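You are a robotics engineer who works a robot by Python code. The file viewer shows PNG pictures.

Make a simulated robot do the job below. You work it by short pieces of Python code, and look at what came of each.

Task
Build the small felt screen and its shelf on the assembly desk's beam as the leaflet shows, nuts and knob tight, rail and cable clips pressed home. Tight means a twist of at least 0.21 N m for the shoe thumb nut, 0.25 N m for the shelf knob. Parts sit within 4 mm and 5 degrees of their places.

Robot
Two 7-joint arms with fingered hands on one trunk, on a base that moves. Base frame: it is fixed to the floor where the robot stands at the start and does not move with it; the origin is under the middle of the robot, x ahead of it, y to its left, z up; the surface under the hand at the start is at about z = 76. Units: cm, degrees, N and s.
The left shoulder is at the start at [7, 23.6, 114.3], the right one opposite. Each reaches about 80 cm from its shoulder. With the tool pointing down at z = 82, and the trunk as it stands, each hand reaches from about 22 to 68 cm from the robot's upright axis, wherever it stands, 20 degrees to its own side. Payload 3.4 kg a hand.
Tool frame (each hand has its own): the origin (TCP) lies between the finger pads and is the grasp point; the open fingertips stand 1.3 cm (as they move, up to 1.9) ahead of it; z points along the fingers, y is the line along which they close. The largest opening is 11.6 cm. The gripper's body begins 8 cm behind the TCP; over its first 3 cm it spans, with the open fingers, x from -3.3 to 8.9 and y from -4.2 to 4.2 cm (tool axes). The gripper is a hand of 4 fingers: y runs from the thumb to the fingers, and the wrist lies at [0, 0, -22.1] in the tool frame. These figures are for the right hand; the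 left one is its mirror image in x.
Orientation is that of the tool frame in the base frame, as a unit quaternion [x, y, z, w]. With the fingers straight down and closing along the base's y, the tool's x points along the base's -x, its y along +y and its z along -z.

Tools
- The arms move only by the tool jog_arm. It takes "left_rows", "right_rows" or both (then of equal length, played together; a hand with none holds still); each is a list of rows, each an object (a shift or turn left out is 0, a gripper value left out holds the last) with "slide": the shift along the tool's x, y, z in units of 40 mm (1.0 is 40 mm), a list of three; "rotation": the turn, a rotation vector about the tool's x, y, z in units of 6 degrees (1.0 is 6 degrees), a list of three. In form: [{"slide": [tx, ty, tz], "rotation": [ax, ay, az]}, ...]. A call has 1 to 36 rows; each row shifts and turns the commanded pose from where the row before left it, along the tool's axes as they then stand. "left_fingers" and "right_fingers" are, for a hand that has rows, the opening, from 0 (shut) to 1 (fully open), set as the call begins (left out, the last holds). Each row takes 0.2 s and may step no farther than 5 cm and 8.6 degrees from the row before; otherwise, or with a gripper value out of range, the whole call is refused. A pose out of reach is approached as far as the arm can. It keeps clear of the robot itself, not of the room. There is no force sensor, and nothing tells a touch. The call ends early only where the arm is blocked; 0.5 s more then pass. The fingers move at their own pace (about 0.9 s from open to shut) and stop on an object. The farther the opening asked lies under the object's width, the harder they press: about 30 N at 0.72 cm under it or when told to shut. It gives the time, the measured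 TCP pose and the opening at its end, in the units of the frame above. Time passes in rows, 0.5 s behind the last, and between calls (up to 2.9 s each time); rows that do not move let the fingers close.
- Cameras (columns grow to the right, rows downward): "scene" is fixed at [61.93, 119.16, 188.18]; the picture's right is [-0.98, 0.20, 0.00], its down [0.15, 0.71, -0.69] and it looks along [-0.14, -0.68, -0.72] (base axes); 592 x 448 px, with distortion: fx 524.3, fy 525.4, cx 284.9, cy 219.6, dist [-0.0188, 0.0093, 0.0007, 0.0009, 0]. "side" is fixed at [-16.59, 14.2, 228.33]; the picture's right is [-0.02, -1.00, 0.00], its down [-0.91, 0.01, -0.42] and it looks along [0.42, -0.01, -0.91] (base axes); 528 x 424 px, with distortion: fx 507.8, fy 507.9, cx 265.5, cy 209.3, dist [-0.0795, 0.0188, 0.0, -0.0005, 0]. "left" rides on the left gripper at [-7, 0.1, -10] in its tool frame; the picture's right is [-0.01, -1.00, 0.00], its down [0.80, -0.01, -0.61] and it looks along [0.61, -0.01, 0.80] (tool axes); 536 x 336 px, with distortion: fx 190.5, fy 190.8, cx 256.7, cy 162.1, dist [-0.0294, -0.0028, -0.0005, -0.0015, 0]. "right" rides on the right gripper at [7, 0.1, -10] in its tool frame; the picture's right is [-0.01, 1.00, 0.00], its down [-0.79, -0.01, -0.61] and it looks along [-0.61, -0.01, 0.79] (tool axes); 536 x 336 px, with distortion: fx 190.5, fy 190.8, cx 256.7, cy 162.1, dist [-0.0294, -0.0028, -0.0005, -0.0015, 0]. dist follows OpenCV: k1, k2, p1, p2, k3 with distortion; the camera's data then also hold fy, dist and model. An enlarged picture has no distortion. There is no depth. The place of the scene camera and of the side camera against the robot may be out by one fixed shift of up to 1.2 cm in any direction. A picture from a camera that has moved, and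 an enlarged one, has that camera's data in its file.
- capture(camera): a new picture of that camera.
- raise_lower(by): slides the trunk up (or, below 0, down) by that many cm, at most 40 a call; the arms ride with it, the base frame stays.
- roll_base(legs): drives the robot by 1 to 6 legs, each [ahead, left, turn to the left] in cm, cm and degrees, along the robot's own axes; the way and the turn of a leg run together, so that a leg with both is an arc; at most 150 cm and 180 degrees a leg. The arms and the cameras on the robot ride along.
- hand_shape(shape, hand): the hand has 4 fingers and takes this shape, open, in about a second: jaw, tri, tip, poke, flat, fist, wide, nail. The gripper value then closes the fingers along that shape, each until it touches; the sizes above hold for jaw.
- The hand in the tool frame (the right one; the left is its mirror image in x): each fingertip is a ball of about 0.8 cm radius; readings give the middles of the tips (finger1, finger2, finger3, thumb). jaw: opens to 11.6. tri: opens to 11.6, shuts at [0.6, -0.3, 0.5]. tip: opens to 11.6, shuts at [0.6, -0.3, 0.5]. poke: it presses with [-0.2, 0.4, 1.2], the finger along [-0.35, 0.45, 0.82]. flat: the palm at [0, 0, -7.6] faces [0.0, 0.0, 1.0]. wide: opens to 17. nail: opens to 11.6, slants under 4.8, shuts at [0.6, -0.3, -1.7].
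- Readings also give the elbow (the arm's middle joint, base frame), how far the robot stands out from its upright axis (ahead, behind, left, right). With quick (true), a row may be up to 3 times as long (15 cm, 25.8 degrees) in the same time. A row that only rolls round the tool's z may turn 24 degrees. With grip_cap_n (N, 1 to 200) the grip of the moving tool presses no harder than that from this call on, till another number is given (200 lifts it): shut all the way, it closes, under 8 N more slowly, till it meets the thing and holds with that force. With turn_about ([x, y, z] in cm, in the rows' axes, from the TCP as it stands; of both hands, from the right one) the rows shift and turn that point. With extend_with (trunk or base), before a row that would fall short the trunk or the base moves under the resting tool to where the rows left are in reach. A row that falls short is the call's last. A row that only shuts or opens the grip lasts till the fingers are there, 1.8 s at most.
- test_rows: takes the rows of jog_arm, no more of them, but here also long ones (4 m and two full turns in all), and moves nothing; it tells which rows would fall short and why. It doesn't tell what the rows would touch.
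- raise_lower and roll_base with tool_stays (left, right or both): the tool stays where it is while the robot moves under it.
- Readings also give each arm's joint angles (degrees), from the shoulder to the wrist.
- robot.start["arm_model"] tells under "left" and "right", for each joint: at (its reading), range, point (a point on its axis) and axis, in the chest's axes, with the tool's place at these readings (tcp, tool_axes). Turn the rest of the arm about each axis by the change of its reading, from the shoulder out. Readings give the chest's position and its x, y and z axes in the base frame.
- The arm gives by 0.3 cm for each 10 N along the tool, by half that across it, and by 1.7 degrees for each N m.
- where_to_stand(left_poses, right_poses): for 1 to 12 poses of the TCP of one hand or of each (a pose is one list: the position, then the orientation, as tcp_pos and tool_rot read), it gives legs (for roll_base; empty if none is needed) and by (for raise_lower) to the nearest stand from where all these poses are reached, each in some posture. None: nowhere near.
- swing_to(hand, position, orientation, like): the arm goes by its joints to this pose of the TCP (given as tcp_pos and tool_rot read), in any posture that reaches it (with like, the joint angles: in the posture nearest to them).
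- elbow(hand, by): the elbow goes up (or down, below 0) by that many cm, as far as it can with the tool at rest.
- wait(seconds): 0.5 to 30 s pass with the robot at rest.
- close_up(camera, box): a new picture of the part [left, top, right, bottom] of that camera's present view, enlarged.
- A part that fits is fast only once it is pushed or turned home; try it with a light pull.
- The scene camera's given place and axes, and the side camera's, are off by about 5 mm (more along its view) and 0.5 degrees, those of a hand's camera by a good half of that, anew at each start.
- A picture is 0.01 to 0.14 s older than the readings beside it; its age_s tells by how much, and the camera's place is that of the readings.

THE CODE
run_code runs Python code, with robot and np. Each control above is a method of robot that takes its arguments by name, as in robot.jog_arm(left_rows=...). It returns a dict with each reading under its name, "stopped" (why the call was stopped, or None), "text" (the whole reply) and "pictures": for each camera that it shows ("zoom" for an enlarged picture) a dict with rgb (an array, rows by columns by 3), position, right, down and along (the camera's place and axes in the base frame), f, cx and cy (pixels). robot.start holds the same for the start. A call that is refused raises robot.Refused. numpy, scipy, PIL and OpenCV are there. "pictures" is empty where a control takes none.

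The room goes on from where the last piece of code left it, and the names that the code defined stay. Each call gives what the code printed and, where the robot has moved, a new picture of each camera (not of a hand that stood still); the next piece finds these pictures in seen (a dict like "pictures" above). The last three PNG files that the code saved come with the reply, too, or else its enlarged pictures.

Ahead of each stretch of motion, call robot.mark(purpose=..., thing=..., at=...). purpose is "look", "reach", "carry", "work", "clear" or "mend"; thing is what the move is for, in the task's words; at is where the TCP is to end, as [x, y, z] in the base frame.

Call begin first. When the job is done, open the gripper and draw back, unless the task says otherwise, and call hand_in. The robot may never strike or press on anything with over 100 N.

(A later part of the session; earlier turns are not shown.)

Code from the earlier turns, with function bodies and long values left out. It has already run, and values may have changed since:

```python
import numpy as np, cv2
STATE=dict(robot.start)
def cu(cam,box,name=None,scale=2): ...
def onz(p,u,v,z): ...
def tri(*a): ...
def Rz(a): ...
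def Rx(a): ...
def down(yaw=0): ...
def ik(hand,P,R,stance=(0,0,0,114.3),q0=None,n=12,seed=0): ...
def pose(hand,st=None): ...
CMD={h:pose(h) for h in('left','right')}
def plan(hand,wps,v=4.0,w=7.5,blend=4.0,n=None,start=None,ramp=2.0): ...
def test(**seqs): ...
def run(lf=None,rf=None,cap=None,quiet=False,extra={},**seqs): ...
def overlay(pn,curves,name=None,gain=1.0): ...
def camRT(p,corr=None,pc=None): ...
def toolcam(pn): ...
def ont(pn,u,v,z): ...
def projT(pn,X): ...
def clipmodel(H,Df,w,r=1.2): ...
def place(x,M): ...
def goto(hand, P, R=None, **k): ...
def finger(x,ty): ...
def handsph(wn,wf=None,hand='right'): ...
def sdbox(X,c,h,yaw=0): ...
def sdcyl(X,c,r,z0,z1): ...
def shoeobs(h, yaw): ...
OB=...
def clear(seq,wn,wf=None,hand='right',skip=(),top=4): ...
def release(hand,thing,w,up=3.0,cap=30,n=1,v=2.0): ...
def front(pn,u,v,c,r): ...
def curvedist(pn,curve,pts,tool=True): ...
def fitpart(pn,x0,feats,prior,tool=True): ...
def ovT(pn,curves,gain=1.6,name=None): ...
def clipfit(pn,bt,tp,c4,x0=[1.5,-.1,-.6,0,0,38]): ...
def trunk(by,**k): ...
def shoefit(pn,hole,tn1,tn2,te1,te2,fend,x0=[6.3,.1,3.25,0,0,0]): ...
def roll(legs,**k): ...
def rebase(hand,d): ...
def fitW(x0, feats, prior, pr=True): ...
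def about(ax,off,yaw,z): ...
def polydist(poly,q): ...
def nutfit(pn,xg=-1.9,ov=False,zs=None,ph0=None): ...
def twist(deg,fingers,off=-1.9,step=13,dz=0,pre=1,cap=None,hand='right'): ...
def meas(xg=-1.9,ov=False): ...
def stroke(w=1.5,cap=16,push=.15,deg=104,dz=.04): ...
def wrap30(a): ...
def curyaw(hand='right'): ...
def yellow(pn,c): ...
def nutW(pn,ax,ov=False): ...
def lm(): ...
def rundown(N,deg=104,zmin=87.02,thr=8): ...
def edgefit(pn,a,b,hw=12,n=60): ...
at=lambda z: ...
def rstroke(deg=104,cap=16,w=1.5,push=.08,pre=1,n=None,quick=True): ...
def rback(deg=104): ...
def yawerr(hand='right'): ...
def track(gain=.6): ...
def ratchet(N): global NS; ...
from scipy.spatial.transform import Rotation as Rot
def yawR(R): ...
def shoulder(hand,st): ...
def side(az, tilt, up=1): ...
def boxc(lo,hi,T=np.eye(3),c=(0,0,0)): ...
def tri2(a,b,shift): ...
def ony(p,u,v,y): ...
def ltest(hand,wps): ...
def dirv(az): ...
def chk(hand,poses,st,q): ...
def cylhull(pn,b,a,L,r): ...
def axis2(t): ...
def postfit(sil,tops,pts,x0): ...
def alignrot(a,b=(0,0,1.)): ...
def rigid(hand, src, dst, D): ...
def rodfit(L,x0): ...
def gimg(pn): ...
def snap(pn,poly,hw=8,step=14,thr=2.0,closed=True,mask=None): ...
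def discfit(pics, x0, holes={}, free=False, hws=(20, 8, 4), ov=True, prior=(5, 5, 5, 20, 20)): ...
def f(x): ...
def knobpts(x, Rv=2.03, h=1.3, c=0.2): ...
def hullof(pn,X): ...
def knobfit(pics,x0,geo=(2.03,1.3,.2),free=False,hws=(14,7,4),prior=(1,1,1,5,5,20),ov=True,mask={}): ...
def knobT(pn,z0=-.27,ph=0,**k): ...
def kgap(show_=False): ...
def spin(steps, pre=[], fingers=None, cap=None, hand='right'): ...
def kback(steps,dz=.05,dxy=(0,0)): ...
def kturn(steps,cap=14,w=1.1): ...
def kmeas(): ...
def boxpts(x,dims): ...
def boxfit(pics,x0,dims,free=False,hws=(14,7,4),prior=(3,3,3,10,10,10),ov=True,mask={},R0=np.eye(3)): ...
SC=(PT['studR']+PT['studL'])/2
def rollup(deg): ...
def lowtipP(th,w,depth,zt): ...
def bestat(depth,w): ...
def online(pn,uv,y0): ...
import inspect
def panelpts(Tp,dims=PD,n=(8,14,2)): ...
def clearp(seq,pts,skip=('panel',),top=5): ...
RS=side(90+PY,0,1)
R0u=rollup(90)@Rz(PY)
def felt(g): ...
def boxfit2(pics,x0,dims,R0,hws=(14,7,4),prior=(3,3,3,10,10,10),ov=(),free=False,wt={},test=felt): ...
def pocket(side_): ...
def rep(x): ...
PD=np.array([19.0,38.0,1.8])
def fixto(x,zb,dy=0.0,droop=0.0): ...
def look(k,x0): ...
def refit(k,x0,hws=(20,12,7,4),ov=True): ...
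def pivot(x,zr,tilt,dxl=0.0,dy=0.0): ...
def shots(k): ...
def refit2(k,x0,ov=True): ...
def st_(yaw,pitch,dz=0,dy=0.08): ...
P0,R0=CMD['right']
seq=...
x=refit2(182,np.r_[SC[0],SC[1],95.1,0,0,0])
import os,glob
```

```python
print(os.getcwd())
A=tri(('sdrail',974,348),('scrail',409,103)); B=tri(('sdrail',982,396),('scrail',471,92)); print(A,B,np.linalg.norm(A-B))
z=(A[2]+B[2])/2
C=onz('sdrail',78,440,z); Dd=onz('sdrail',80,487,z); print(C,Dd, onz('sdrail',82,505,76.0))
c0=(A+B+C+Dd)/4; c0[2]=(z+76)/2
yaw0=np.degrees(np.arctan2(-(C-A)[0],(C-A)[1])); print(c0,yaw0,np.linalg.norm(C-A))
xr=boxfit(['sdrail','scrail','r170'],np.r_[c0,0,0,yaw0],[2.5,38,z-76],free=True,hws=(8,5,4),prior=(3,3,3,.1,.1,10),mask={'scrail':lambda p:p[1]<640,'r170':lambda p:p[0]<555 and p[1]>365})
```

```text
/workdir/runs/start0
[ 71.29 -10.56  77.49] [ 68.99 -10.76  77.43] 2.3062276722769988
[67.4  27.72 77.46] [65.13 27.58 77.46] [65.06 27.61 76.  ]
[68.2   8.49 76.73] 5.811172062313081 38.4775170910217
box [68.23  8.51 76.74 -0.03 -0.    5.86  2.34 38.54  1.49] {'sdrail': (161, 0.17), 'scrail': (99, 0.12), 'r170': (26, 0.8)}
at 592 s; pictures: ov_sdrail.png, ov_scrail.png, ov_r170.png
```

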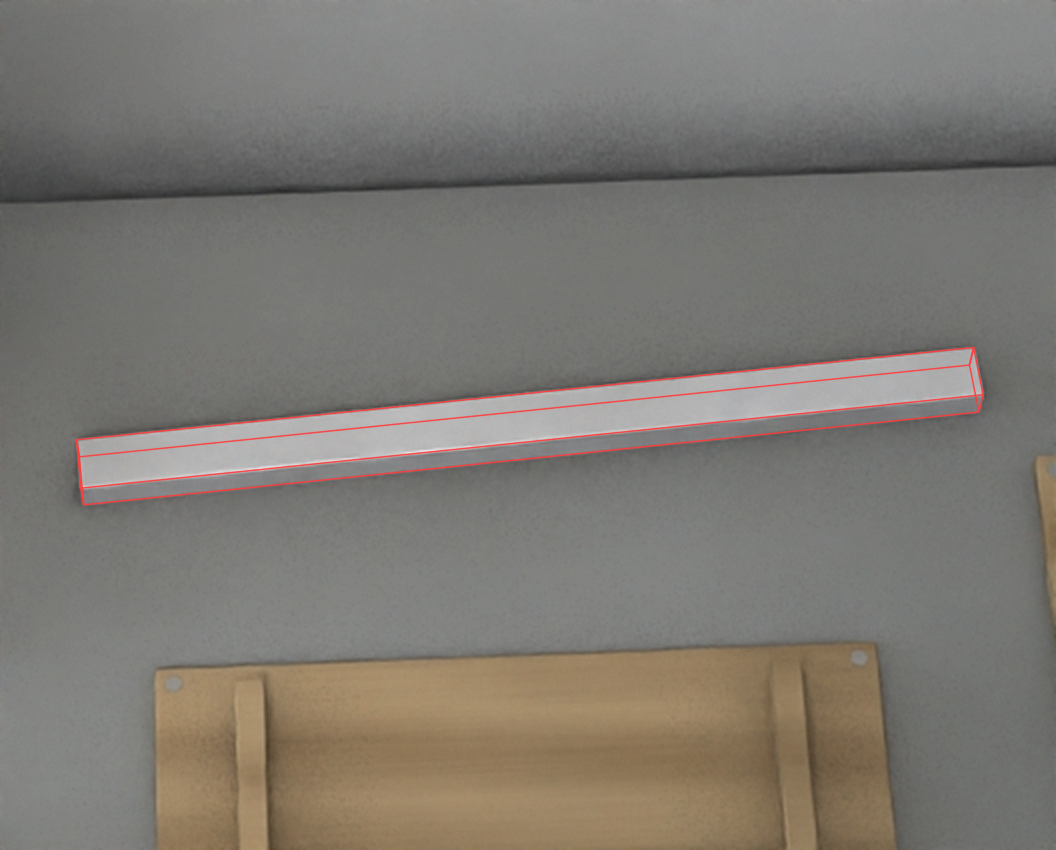

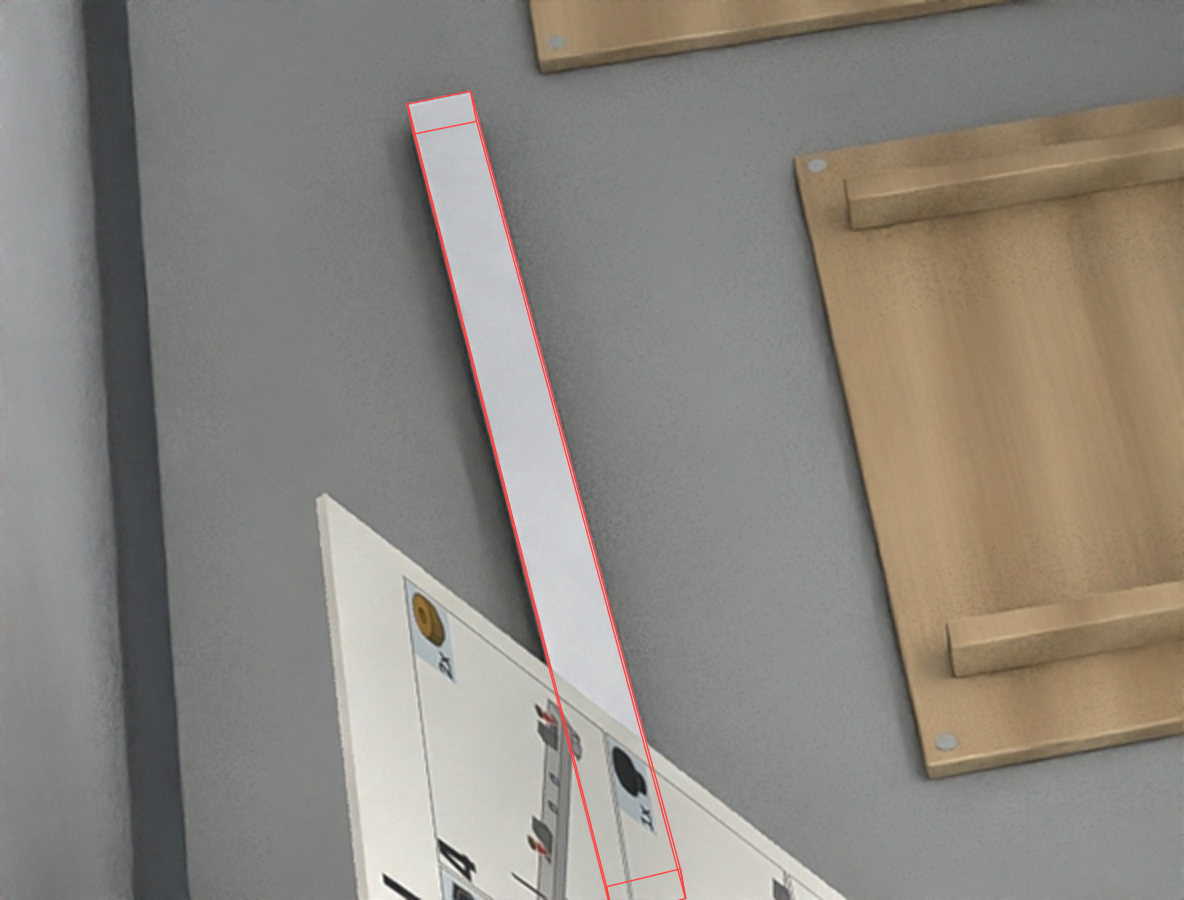

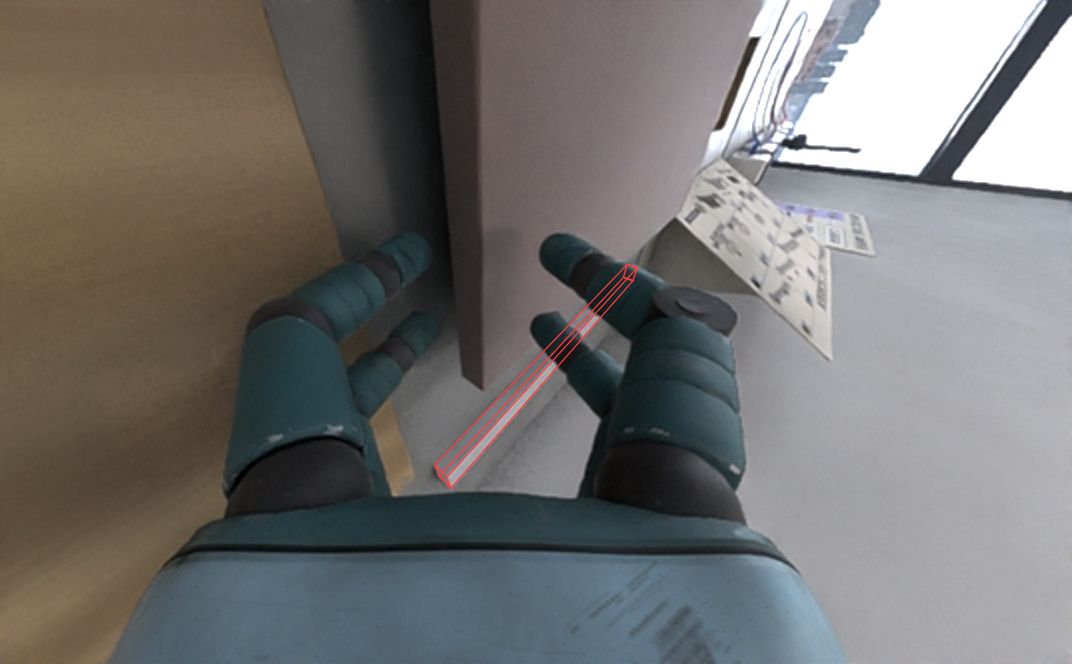

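View /workdir/runs/start0/leaf.png

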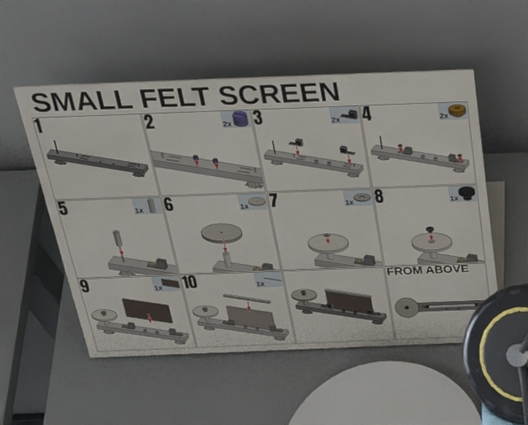

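View /workdir/runs/start0/room_b.png

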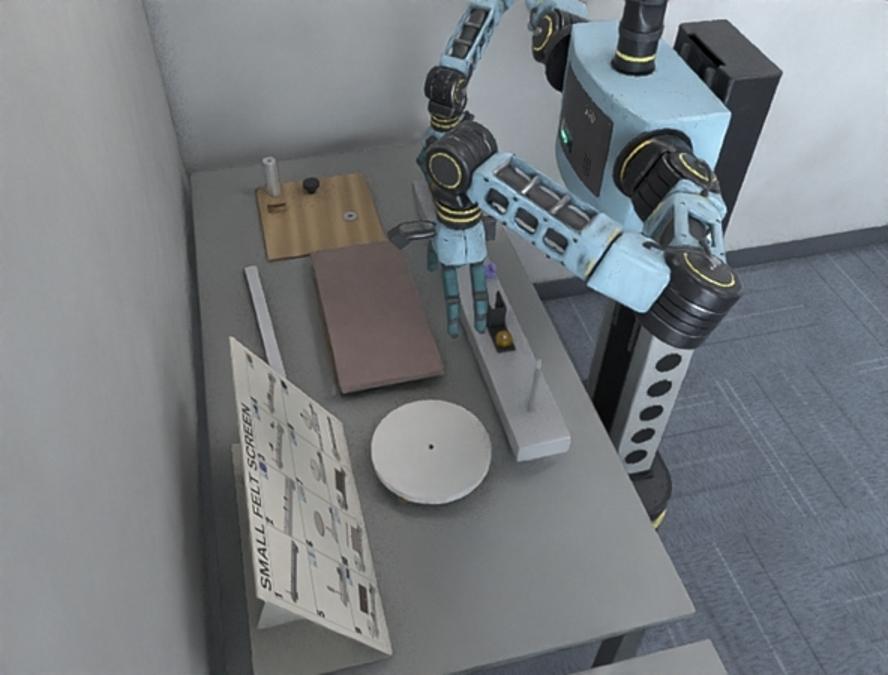

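View /workdir/runs/start0/c1_room.png

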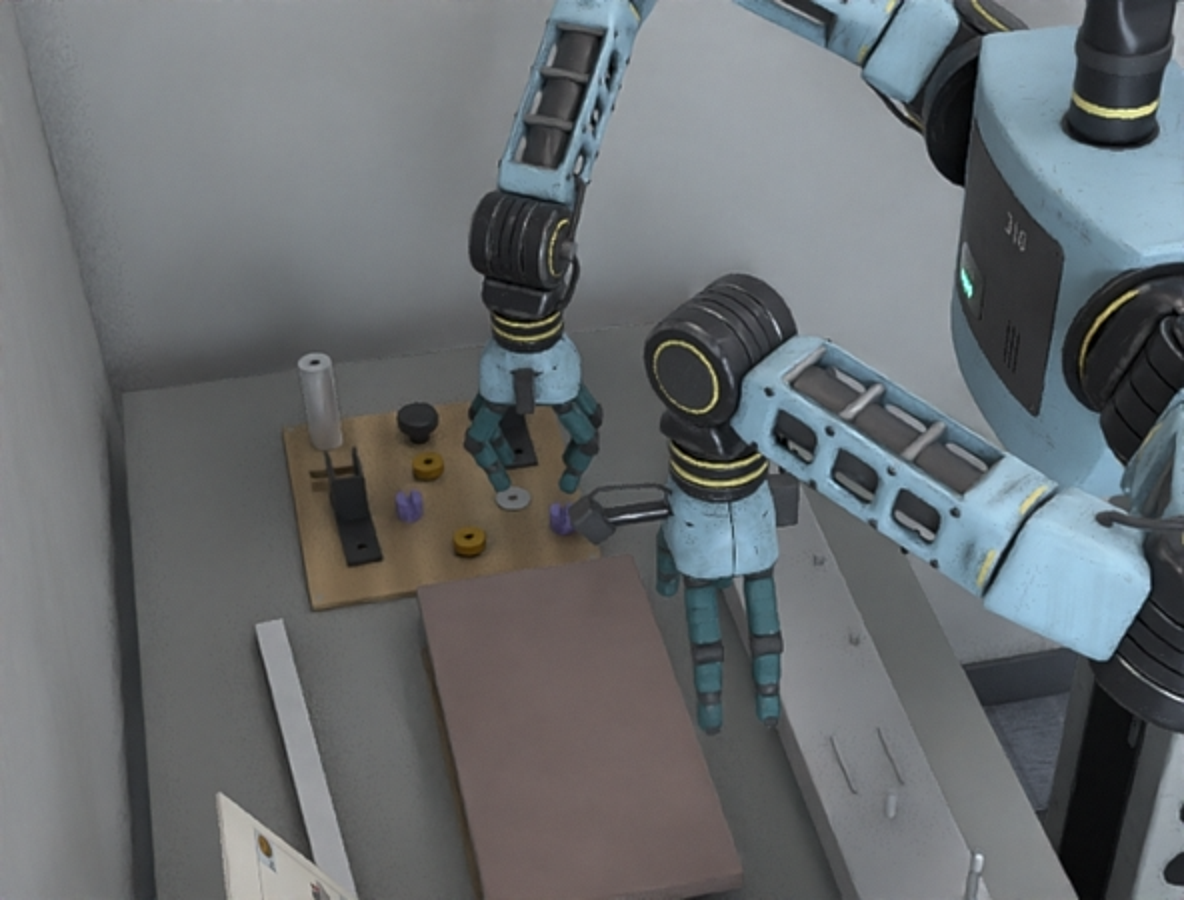

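```python
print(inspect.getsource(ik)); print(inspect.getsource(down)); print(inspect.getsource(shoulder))
RC=xr[:3].copy(); RY=xr[5]; RD=np.array([2.34,38.54,1.49])
qL=np.array(STATE['left_joint angles']); print(qL, [j['range'] for j in robot.start['arm_model']['left']['joints']] if 'joints' in robot.start['arm_model']['left'] else robot.start['arm_model']['left'])
for hd,bx,by,zc in[(-30,2,4.7,122),(-25,4,3,122),(-30,3,3,120)]:
    st=np.array([bx,by,hd,zc])
    for yw in(RY+90,RY-90):
        print('stance',st,'yaw',yw)
        chk('left',[(np.array([52,13,114.]),down((yw-20)/2)),(np.array([60,10,102.]),down(yw)),(np.array([67,8.5,88.]),down(yw)),(np.r_[RC[:2],77.3],down(yw))],st,qL)
for st in([2,4.7,0,122],[-3,4.7,0,122],[0,4.7,-8,122]):
    for yw in(91.6,-88.4):
        print('place',st,yw); chk('left',[(np.array([40,15,112.]),down(yw/2)),(np.array([33,8,110.]),down(yw)),(np.array([27.46,5.2,108.]),down(yw)),(np.array([27.46,5.2,104.6]),down(yw))],np.array(st),qL)
```

```text
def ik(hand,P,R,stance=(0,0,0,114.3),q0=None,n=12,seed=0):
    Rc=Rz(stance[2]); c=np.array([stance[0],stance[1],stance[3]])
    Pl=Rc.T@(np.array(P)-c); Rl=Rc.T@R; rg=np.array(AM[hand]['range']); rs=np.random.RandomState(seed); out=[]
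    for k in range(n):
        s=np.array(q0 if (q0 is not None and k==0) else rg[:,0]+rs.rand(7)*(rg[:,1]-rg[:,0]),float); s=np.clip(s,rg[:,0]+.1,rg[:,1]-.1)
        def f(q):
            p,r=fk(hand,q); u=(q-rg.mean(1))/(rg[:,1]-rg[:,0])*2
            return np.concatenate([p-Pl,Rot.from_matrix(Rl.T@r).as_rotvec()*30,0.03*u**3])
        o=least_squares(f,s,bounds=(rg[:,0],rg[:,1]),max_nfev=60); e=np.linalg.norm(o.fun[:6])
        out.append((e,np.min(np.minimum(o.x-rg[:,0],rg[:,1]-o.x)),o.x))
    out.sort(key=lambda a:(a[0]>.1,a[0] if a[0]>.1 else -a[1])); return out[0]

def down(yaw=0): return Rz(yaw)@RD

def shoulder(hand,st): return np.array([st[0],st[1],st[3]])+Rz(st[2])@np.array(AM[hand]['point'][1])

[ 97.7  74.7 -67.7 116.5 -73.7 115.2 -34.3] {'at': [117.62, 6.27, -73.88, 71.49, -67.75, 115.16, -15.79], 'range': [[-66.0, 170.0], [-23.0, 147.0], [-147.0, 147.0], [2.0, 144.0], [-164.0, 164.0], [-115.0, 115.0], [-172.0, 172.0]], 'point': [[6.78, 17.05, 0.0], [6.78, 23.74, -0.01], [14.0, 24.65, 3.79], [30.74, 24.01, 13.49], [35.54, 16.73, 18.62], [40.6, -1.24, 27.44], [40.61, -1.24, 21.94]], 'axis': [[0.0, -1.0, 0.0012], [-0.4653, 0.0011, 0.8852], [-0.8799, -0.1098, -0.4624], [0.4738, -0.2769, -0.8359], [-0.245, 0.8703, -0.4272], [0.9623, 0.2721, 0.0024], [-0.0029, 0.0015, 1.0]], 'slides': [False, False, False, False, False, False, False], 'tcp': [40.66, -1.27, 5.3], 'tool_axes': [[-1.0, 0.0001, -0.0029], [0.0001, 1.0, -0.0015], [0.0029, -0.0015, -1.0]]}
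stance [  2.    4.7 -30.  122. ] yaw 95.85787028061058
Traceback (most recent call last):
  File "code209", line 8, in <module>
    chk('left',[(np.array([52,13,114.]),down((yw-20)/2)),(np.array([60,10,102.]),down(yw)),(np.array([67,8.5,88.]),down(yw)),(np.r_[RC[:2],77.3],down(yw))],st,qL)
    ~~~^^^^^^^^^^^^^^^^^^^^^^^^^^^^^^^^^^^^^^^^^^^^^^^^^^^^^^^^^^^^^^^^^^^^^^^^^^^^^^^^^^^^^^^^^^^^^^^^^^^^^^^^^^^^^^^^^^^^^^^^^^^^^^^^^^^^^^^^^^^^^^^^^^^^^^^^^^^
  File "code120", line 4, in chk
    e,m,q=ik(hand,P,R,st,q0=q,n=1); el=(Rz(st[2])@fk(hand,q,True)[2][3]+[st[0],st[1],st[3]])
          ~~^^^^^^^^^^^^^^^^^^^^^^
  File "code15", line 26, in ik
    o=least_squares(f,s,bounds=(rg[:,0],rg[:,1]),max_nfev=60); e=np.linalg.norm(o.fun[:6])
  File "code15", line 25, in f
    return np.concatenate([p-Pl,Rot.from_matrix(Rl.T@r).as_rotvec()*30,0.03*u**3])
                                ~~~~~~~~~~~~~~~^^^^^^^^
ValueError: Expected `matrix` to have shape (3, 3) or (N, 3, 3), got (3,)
at 592 s; pictures: none, as the robot has not moved
```

```python
RD=np.diag([-1.,1,-1]); RDIM=np.array([2.34,38.54,1.49])
import types,dis
def gl(code):
    s={i.argval for i in dis.get_instructions(code) if i.opname=='LOAD_GLOBAL'}
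    for c in code.co_consts:
        if isinstance(c,types.CodeType): s|=gl(c)
    return s
mine={'A','B','C','D','Dd','z','x','RC','RY','RS','Tp','Rf','R0','P0','R1','P1','st','seq','wps','off','f','k','l','c0','src','Rh','Ph','Pm','Rm','Rp','r','dz','pt','xr','qL','look','felt','pocket','rep','pivot','shots'}
for n_,f_ in list(globals().items())+[('OB_'+k_,v_) for k_,v_ in OB.items()]:
    if isinstance(f_,types.FunctionType) and f_.__code__.co_filename.startswith('code'):
        u=gl(f_.__code__)&mine
        if u: print(n_,u)
for hd,bx,by,zc in[(-30,2,4.7,122),(-25,4,3,122)]:
    st=np.array([bx,by,hd,zc])
    for yw in(RY+90,RY-90):
        print('stance',st,'yaw',yw)
        chk('left',[(np.array([52,13,114.]),down((yw-20)/2)),(np.array([60,10,102.]),down(yw)),(np.array([67,8.5,88.]),down(yw)),(np.r_[RC[:2],77.3],down(yw))],st,qL)
for st in([2,4.7,0,122],[-3,4.7,0,122],[0,4.7,-8,122]):
    for yw in(91.6,-88.4):
        print('place',st,yw); chk('left',[(np.array([40,15,112.]),down(yw/2)),(np.array([33,8,110.]),down(yw)),(np.array([27.46,5.2,108.]),down(yw)),(np.array([27.46,5.2,104.6]),down(yw))],np.array(st),qL)
```

```text
look {'rep', 'pocket'}
refit {'rep', 'RS', 'pocket'}
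st_ {'src'}
stance [  2.    4.7 -30.  122. ] yaw 95.85787028061058
    [ 52.  13. 114.] e 0.00 m 8 [119.  74. -97. 114. -74. 107.  20.] elbow [ 40.  40. 127.]
    [ 60.  10. 102.] e 0.00 m 24 [ 98.  66. -96.  99. -87.  91.  68.] elbow [ 44.  36. 124.]
    [67.   8.5 88. ] e 0.00 m 38 [ 76.  51. -91.  70. -94.  77.  56.] elbow [ 46.  29. 117.]
    [68.2  8.5 77.3] e 0.00 m 46 [ 64.  38. -87.  48. -97.  66.  46.] elbow [ 45.  24. 112.]
stance [  2.    4.7 -30.  122. ] yaw -84.14212971938942
    [ 52.  13. 114.] e 0.00 m 5 [105.  74. -80. 114. -76. 110. -69.] elbow [ 41.  39. 125.]
    [ 60.  10. 102.] e 0.00 m 24 [  98.   66.  -96.   99.  -87.   91. -112.] elbow [ 44.  36. 124.]
    [67.   8.5 88. ] e 0.00 m 39 [  77.   51.  -91.   70.  -94.   76. -124.] elbow [ 46.  29. 117.]
    [68.2  8.5 77.3] e 0.00 m 38 [  64.   38.  -88.   48.  -96.   66. -134.] elbow [ 45.  24. 112.]
stance [  4   3 -25 122] yaw 95.85787028061058
    [ 52.  13. 114.] e 0.00 m 11 [121.  70. -98. 115. -72. 104.  19.] elbow [ 40.  40. 128.]
    [ 60.  10. 102.] e 0.00 m 25 [ 99.  62. -98. 100. -86.  90.  69.] elbow [ 44.  36. 124.]
    [67.   8.5 88. ] e 0.00 m 38 [ 77.  47. -92.  72. -95.  77.  57.] elbow [ 46.  29. 117.]
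    [68.2  8.5 77.3] e 0.00 m 48 [ 64.  35. -88.  50. -98.  67.  47.] elbow [ 46.  25. 112.]
stance [  4   3 -25 122] yaw -84.14212971938942
    [ 52.  13. 114.] e 0.00 m 8 [111.  71. -87. 115. -74. 107. -70.] elbow [ 41.  40. 126.]
    [ 60.  10. 102.] e 0.00 m 25 [  99.   62.  -98.  100.  -86.   90. -111.] elbow [ 44.  36. 124.]
    [67.   8.5 88. ] e 0.00 m 39 [  78.   47.  -93.   72.  -94.   76. -123.] elbow [ 46.  29. 117.]
    [68.2  8.5 77.3] e 0.00 m 39 [  65.   35.  -90.   50.  -97.   66. -133.] elbow [ 46.  25. 112.]
place [2, 4.7, 0, 122] 91.6
    [ 40.  15. 112.] e 0.00 m 26 [ 121.   39. -100.  115.  -64.   89.   29.] elbow [ 29.  43. 133.]
    [ 33.   8. 110.] e 0.00 m 22 [ 130.   25. -105.  122.  -56.   75.   88.] elbow [ 29.  38. 138.]
    [ 27.5   5.2 108. ] e 0.00 m 17 [121.  19. -95. 127. -63.  77. 105.] elbow [ 32.  35. 136.]
    [ 27.5   5.2 104.6] e 0.00 m 15 [116.  18. -98. 129. -70.  75. 108.] elbow [ 33.  34. 134.]
place [2, 4.7, 0, 122] -88.4
    [ 40.  15. 112.] e 0.00 m 26 [ 121.   39. -100.  115.  -65.   89.  -61.] elbow [ 29.  43. 133.]
    [ 33.   8. 110.] e 0.00 m 22 [115.  27. -92. 122. -66.  87. -85.] elbow [ 32.  38. 133.]
    [ 27.5   5.2 108. ] e 0.00 m 17 [119.  20. -94. 127. -64.  79. -74.] elbow [ 32.  35. 135.]
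    [ 27.5   5.2 104.6] e 0.00 m 15 [115.  19. -97. 129. -71.  77. -72.] elbow [ 33.  34. 133.]
place [-3, 4.7, 0, 122] 91.6
    [ 40.  15. 112.] e 0.00 m 23 [116.  35. -99. 103. -68.  92.  23.] elbow [ 26.  42. 132.]
    [ 33.   8. 110.] e 0.00 m 32 [ 128.   24. -108.  112.  -58.   77.   81.] elbow [ 25.  37. 137.]
    [ 27.5   5.2 108. ] e 0.00 m 25 [119.  20. -98. 119. -65.  80.  96.] elbow [ 27.  35. 134.]
    [ 27.5   5.2 104.6] e 0.00 m 23 [ 114.   20. -100.  121.  -71.   78.   99.] elbow [ 28.  35. 132.]
place [-3, 4.7, 0, 122] -88.4
    [ 40.  15. 112.] e 0.00 m 25 [ 119.   34. -102.  103.  -66.   90.  -68.] elbow [ 25.  42. 133.]
    [ 33.   8. 110.] e 0.00 m 29 [117.  26. -98. 112. -66.  86. -95.] elbow [ 27.  38. 133.]
    [ 27.5   5.2 108. ] e 0.00 m 25 [117.  21. -97. 119. -66.  81. -83.] elbow [ 28.  35. 134.]
    [ 27.5   5.2 104.6] e 0.00 m 23 [113.  20. -99. 121. -72.  79. -81.] elbow [ 29.  35. 132.]
place [0, 4.7, -8, 122] 91.6
    [ 40.  15. 112.] e 0.00 m 22 [ 120.   50. -100.  118.  -67.   93.   31.] elbow [ 30.  44. 132.]
    [ 33.   8. 110.] e 0.00 m 19 [ 126.   36. -103.  125.  -61.   81.   93.] elbow [ 31.  38. 135.]
    [ 27.5   5.2 108. ] e 0.00 m 13 [120.  29. -97. 131. -64.  79. 108.] elbow [ 33.  35. 135.]
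    [ 27.5   5.2 104.6] e 0.00 m 11 [ 116.   28. -100.  133.  -71.   77.  110.] elbow [ 34.  34. 133.]
place [0, 4.7, -8, 122] -88.4
    [ 40.  15. 112.] e 0.00 m 22 [ 120.   50. -100.  118.  -67.   93.  -59.] elbow [ 30.  44. 132.]
    [ 33.   8. 110.] e 0.00 m 19 [114.  37. -92. 125. -67.  89. -83.] elbow [ 33.  38. 131.]
    [ 27.5   5.2 108. ] e 0.00 m 13 [118.  29. -95. 131. -65.  81. -72.] elbow [ 34.  35. 134.]
    [ 27.5   5.2 104.6] e 0.00 m 11 [114.  28. -98. 133. -72.  79. -69.] elbow [ 35.  34. 132.]
at 592 s; pictures: none, as the robot has not moved
```

```python
Rf=Rot.from_rotvec(np.radians(x[3:6])).as_matrix()@R0u; XP=x.copy()
def sdobox(c,R,dims):
    def f(X):
        q=np.abs((X-c)@R)-np.array(dims)/2; return np.linalg.norm(np.maximum(q,0),axis=-1)+np.minimum(q.max(-1),0)
    return f
OB['panel']=sdobox(x[:3].copy(),Rf,PD); OB['rail']=sdobox(RC.copy(),Rz(RY),RDIM)
P0,R0=CMD['right']; Pm,Rm=pose('right'); Pa=P0+[0,0,.3]; Ra=Rx(0.8)@R0
RV=rollup(90)@RS
seq=[(Pa,Ra)]*3+plan('right',[(Pa+[0.1,-6,3.5],Ra),(np.array([31.8,-22,104.]),RV)],start=(Pa,Ra),v=2.5,w=4,blend=3)
print(clear(seq[2:],6.5)); r=test(right=seq)
robot.mark(purpose='clear',thing='felt panel',at=[float(v) for v in seq[-1][0]])
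run(right=seq,rf=6.5/11.6)
shots(183); x=refit2(183,XP[:6]); cu('right',[0,0,536,336],'r183');
```

```text
[('nut2', 0.75), ('studR', 1.51), ('panel', 1.83), ('sh2', 2.39)]
every row is in reach
right fingertips at the last pose, as now bent (base frame): [[30.8, -21.7, 102.0], [30.8, -21.7, 105.8], [33.5, -21.8, 105.8], [33.5, -21.7, 102.0]]
right t 594.2 P [ 31.68 -22.17 103.93] err [-0.12 -0.17 -0.07] rot err(base) [ 0. -0.  0.] w 6.52 stopped None
   q [27.8, 98.8, -68.3, 107.5, 2.3, 81.9, -41.2] elbow [9.06, -46.54, 123.84] chest [2.22, 4.72, 121.98]
   tips [[1.87, 4.05, 0.49], [-1.88, 3.97, 0.38], [-1.9, -3.98, 0.39], [1.87, -4.08, 0.44]]
box [27.44  5.22 95.2  -0.03  0.12 -0.29 19.   38.    1.8 ] {'sd183': (31, 0.36), 'sc183': (47, 0.82), 'l183': (55, 0.66)}
left bottom [ 0.06  0.16 85.69]
left top [  0.1    0.16 104.69]
right bottom [-0.14  0.16 85.71]
right top [ -0.1    0.16 104.71]
in hand [-0.03  0.12 -0.29]
at 594 s; pictures: scene, right, side, ov_sc183b.png, ov_sd183.png, r183.png
```

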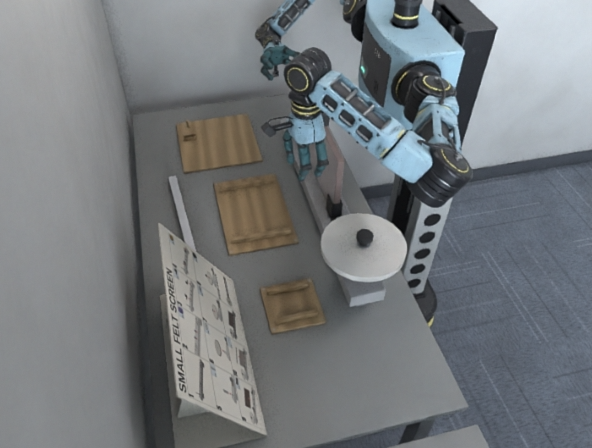

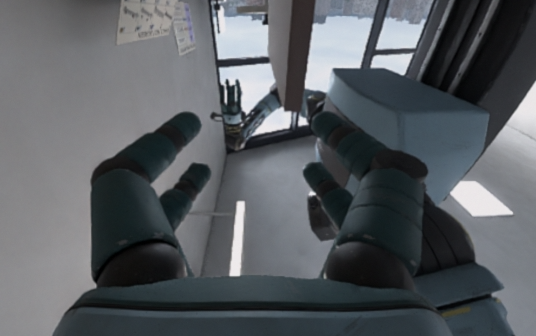

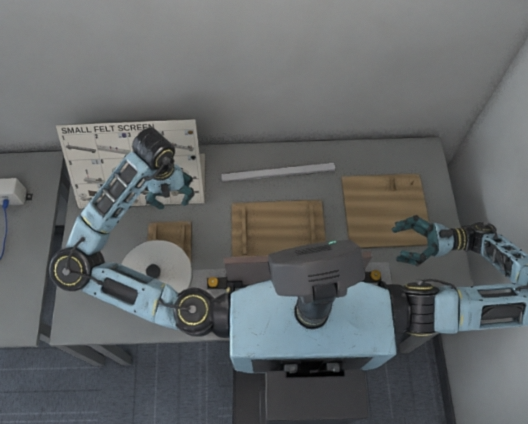

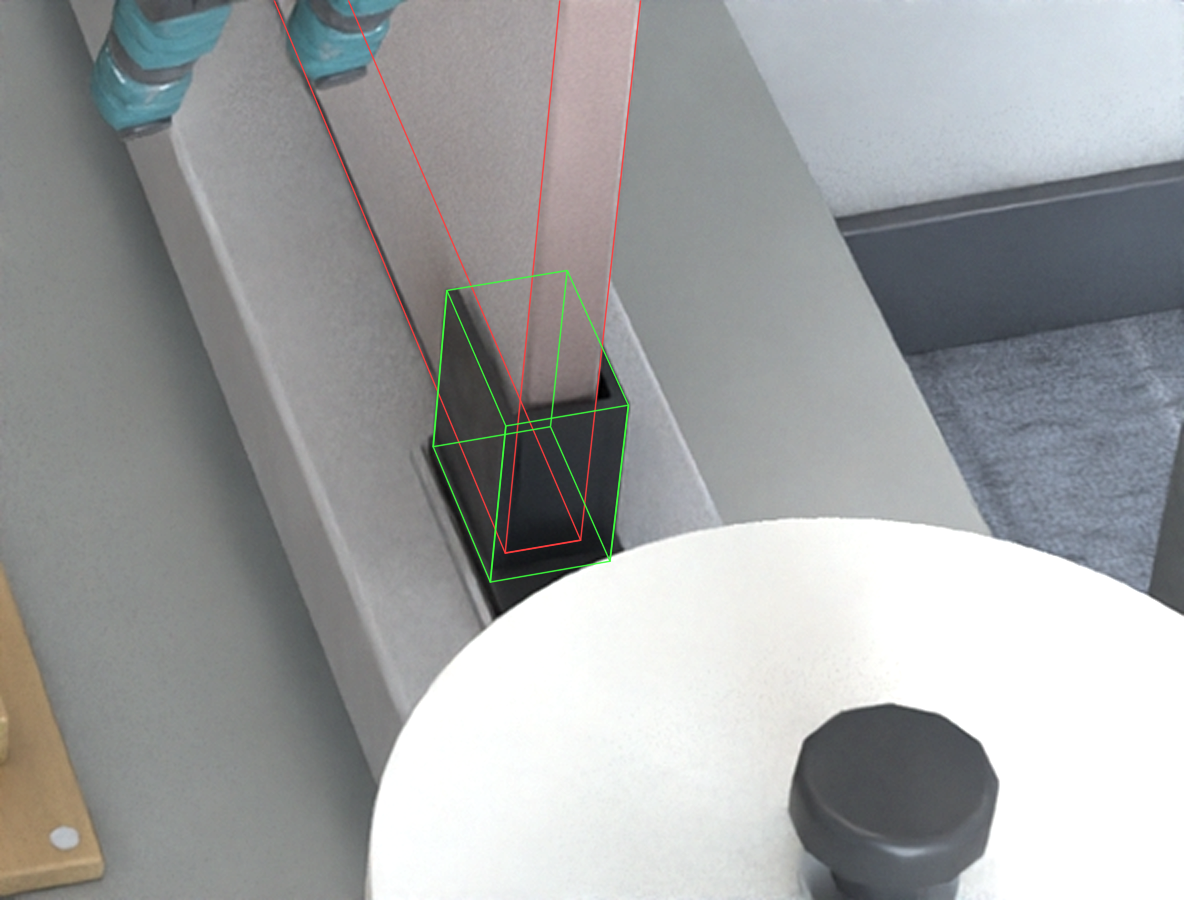

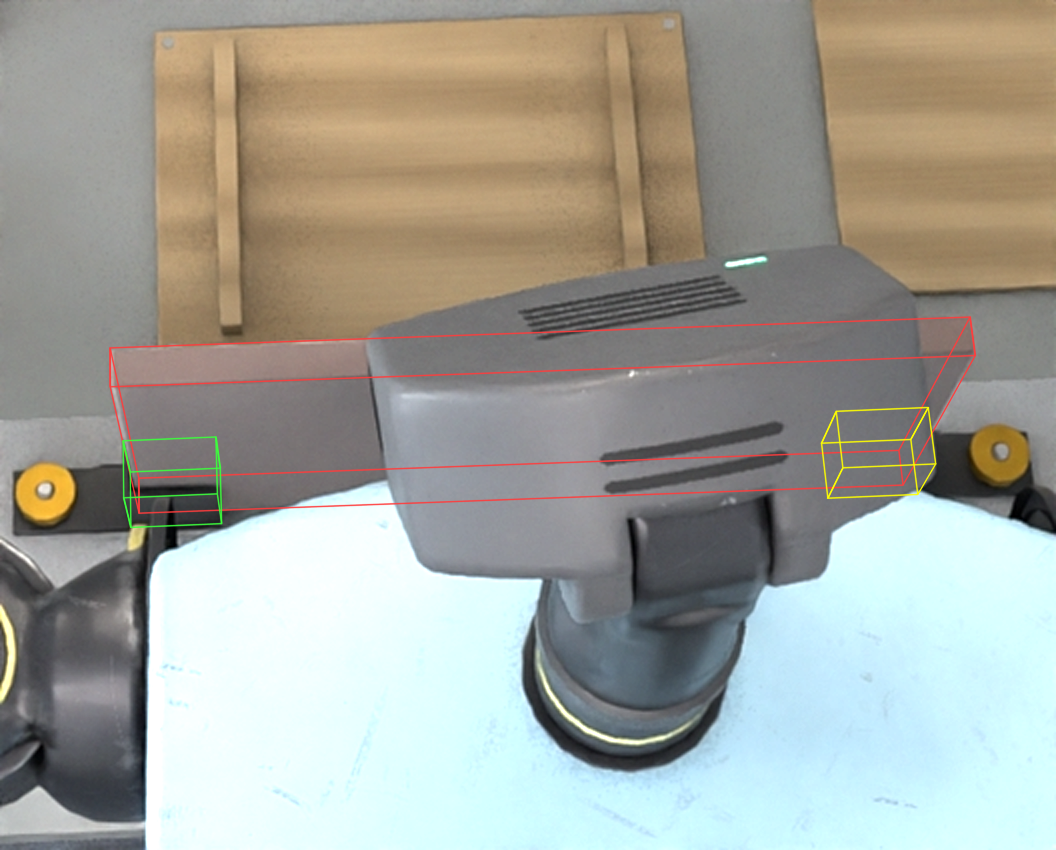

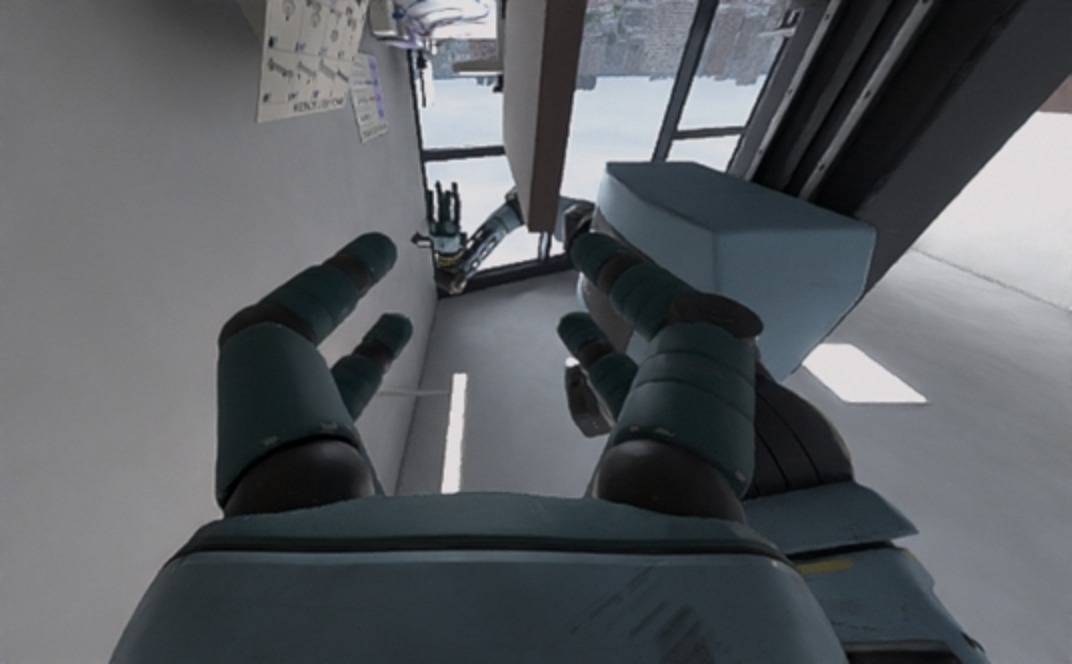

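```python
XP=x.copy(); OB['panel']=sdobox(x[:3].copy(),Rot.from_rotvec(np.radians(x[3:6])).as_matrix()@R0u,PD)
robot.mark(purpose='reach',thing='rail',at=[68.2,8.5,77.3])
roll([[0,0,-30]])
for h in CMD: CMD[h]=pose(h)
print(STATE['stands out'])
for yw in(RY-90,RY+90):
    wps=[(np.array([60,10.5,103.]),down(yw*.75-5)),(np.array([68.2,8.5,87.]),down(yw)),(np.r_[RC[:2],77.3],down(yw))]
    seq=plan('left',wps,v=4,w=8,blend=6); print(yw,len(seq)); r=test(left=seq)
```

```text
base [ 1.98  4.7  -0.1 ] -> [  2.08   5.04 -30.  ] None
left t 596.0 P [ 50.5   13.1  115.93] err [-0.08 -0.82  0.14] rot err(base) [ 0.12  0.06 -0.25] w 4.26 stopped None
   q [97.7, 74.6, -67.7, 116.5, -73.7, 115.3, -34.2] elbow [40.84, 38.96, 124.57] chest [2.15, 4.51, 122.03]
   tips [[-1.84, 2.92, 0.48], [1.95, 2.9, 0.44], [1.87, -2.85, 0.43], [-1.84, -2.87, 0.42]]
right t 596.0 P [ 14.19 -33.58 103.79] err [-0.43 -0.61 -0.21] rot err(base) [ 0.11 -0.03 -0.41] w 6.52 stopped None
   q [27.8, 98.8, -68.4, 107.4, 2.4, 81.9, -41.3] elbow [-17.45, -43.06, 124.11] chest [2.15, 4.51, 122.03]
   tips [[1.87, 4.05, 0.49], [-1.88, 3.97, 0.38], [-1.9, -3.98, 0.39], [1.87, -4.08, 0.44]]
[47.2, 26.3, 56.1, 56.9]
-84.14212971938942 15
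every row is in reach
left fingertips at the last pose, as now bent (base frame): [[71.3, 7.0, 76.8], [70.9, 10.8, 76.8], [65.1, 10.2, 76.8], [65.5, 6.4, 76.9]]
95.85787028061058 20
every row is in reach
left fingertips at the last pose, as now bent (base frame): [[65.1, 10.2, 76.8], [65.5, 6.4, 76.8], [71.3, 7.0, 76.8], [70.9, 10.8, 76.9]]
at 596 s; pictures: scene, right, left, side
```

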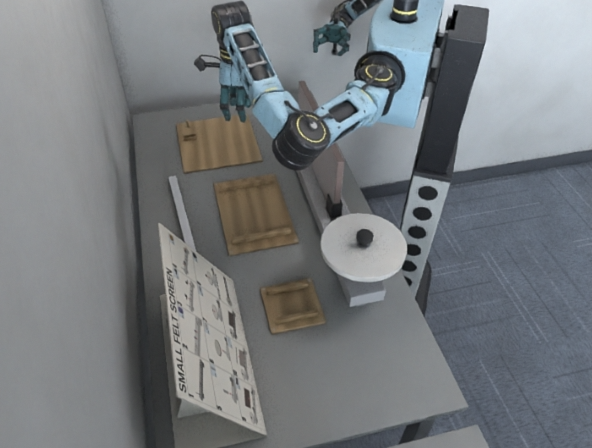

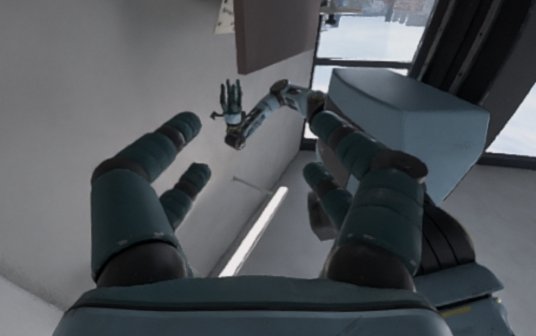

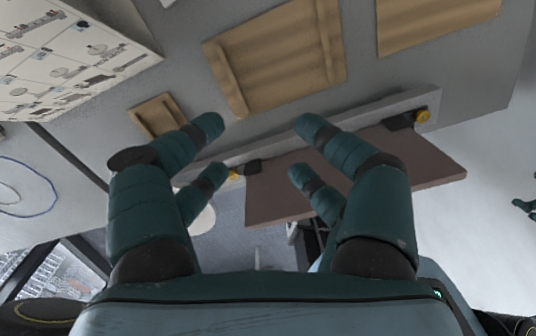

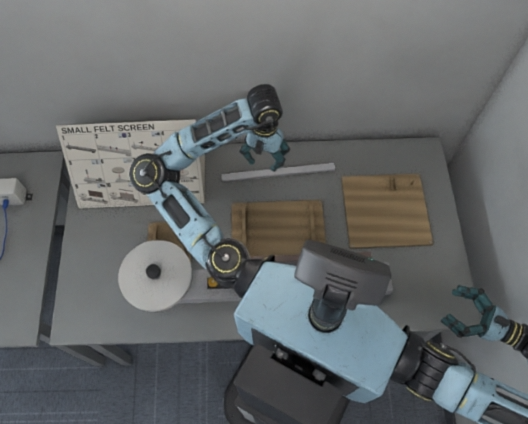

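```python
b=np.array(STATE['robot x, y, heading']); b[:2]=STATE['chest position'][:2]
def rel(P,R,base=(-2,4.7,0)):
    D=Rz(b[2]-base[2]); return (D@(np.array(P,float)-[base[0],base[1],0])+[b[0],b[1],0],D@R)
for s in(-90,90):
    wps=[(np.array([60,10.5,103.]),down((RY+s)*.75-5)),(np.r_[RC[:2],77.3],down(RY+s)),(np.array([65,7,92.]),down(RY+s)),(np.array([48,2,109.]),down(s-8)),rel([27.5,5.2,110],down(s+1.4)),rel([27.5,5.2,103.5],down(s+1.4))]
    print(s,wps[-1][0]); ltest('left',wps)
```

```text
-90 [ 27.95  -9.81 103.5 ]
every row is in reach
left fingertips at the last pose, as now bent (base frame): [[29.5, -12.7, 103.0], [31.4, -9.3, 103.0], [26.3, -6.6, 103.0], [24.5, -9.9, 103.1]]
90 [ 27.95  -9.81 103.5 ]
every row is in reach
left fingertips at the last pose, as now bent (base frame): [[26.3, -6.6, 103.0], [24.5, -9.9, 103.0], [29.6, -12.7, 103.0], [31.4, -9.3, 103.1]]
at 596 s; pictures: scene, side
```

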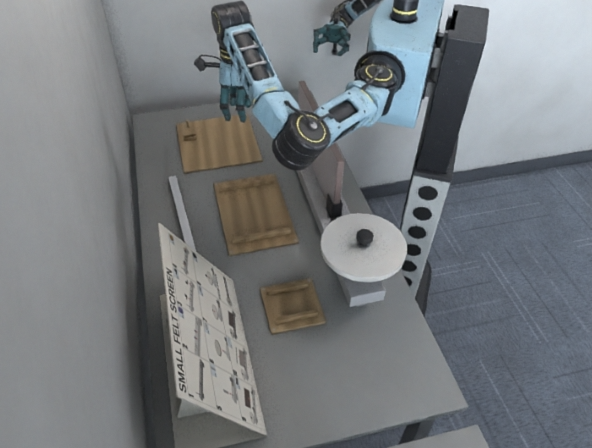

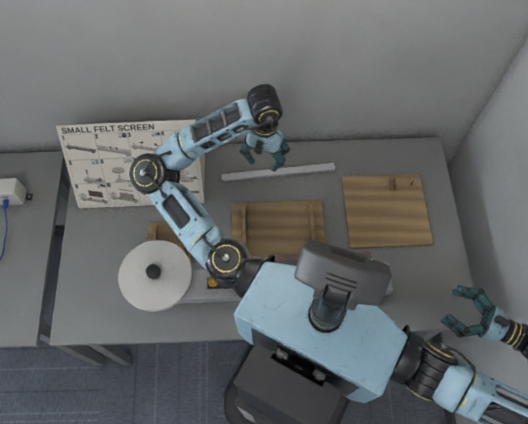

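```python
yw=RY-90
wps=[(np.array([61,10.3,102.]),down(-62)),(np.array([68.2,8.5,87.]),down(yw)),(np.r_[RC[:2],80.2],down(yw))]
seq=plan('left',wps,v=4,w=8,blend=6,ramp=2.5); print(clear(seq,4.6,hand='left'))
robot.mark(purpose='reach',thing='rail',at=[float(RC[0]),float(RC[1]),77.3])
run(left=seq,lf=4.6/11.6)
cu('left',[0,0,536,336],'l184'); cu('scene',[130,140,250,250],'sc184'); cu('side',[212,120,344,215],'sd184')
for pn in('l184','sc184','sd184'): overlay(pn,[boxc(-RDIM/2,RDIM/2,Rz(RY),RC) if pn!='l184' else boxc(-RDIM/2+[0,14,0],RDIM/2,Rz(RY),RC)]+[pose('left')[0]+pose('left')[1]@np.array(t) for t in STATE['left_fingertips']],gain=1.3)
```

```text
[('rail', 2.14), ('table', 2.9), ('pplate', 7.34), ('tray', 18.23)]
left t 600.1 P [68.16  8.43 80.09] err [-0.07 -0.08 -0.11] rot err(base) [ 0.09 -0.08 -0.02] w 4.62 stopped None
   q [65.2, 44.1, -84.9, 57.1, -98.5, 70.1, -130.3] elbow [45.33, 26.15, 113.12] chest [2.15, 4.57, 121.91]
   tips [[-1.91, 3.1, 0.47], [1.95, 3.14, 0.48], [1.86, -3.13, 0.53], [-1.89, -3.15, 0.39]]
at 600 s; pictures: scene, left, side, ov_l184.png, ov_sc184.png, ov_sd184.png
```

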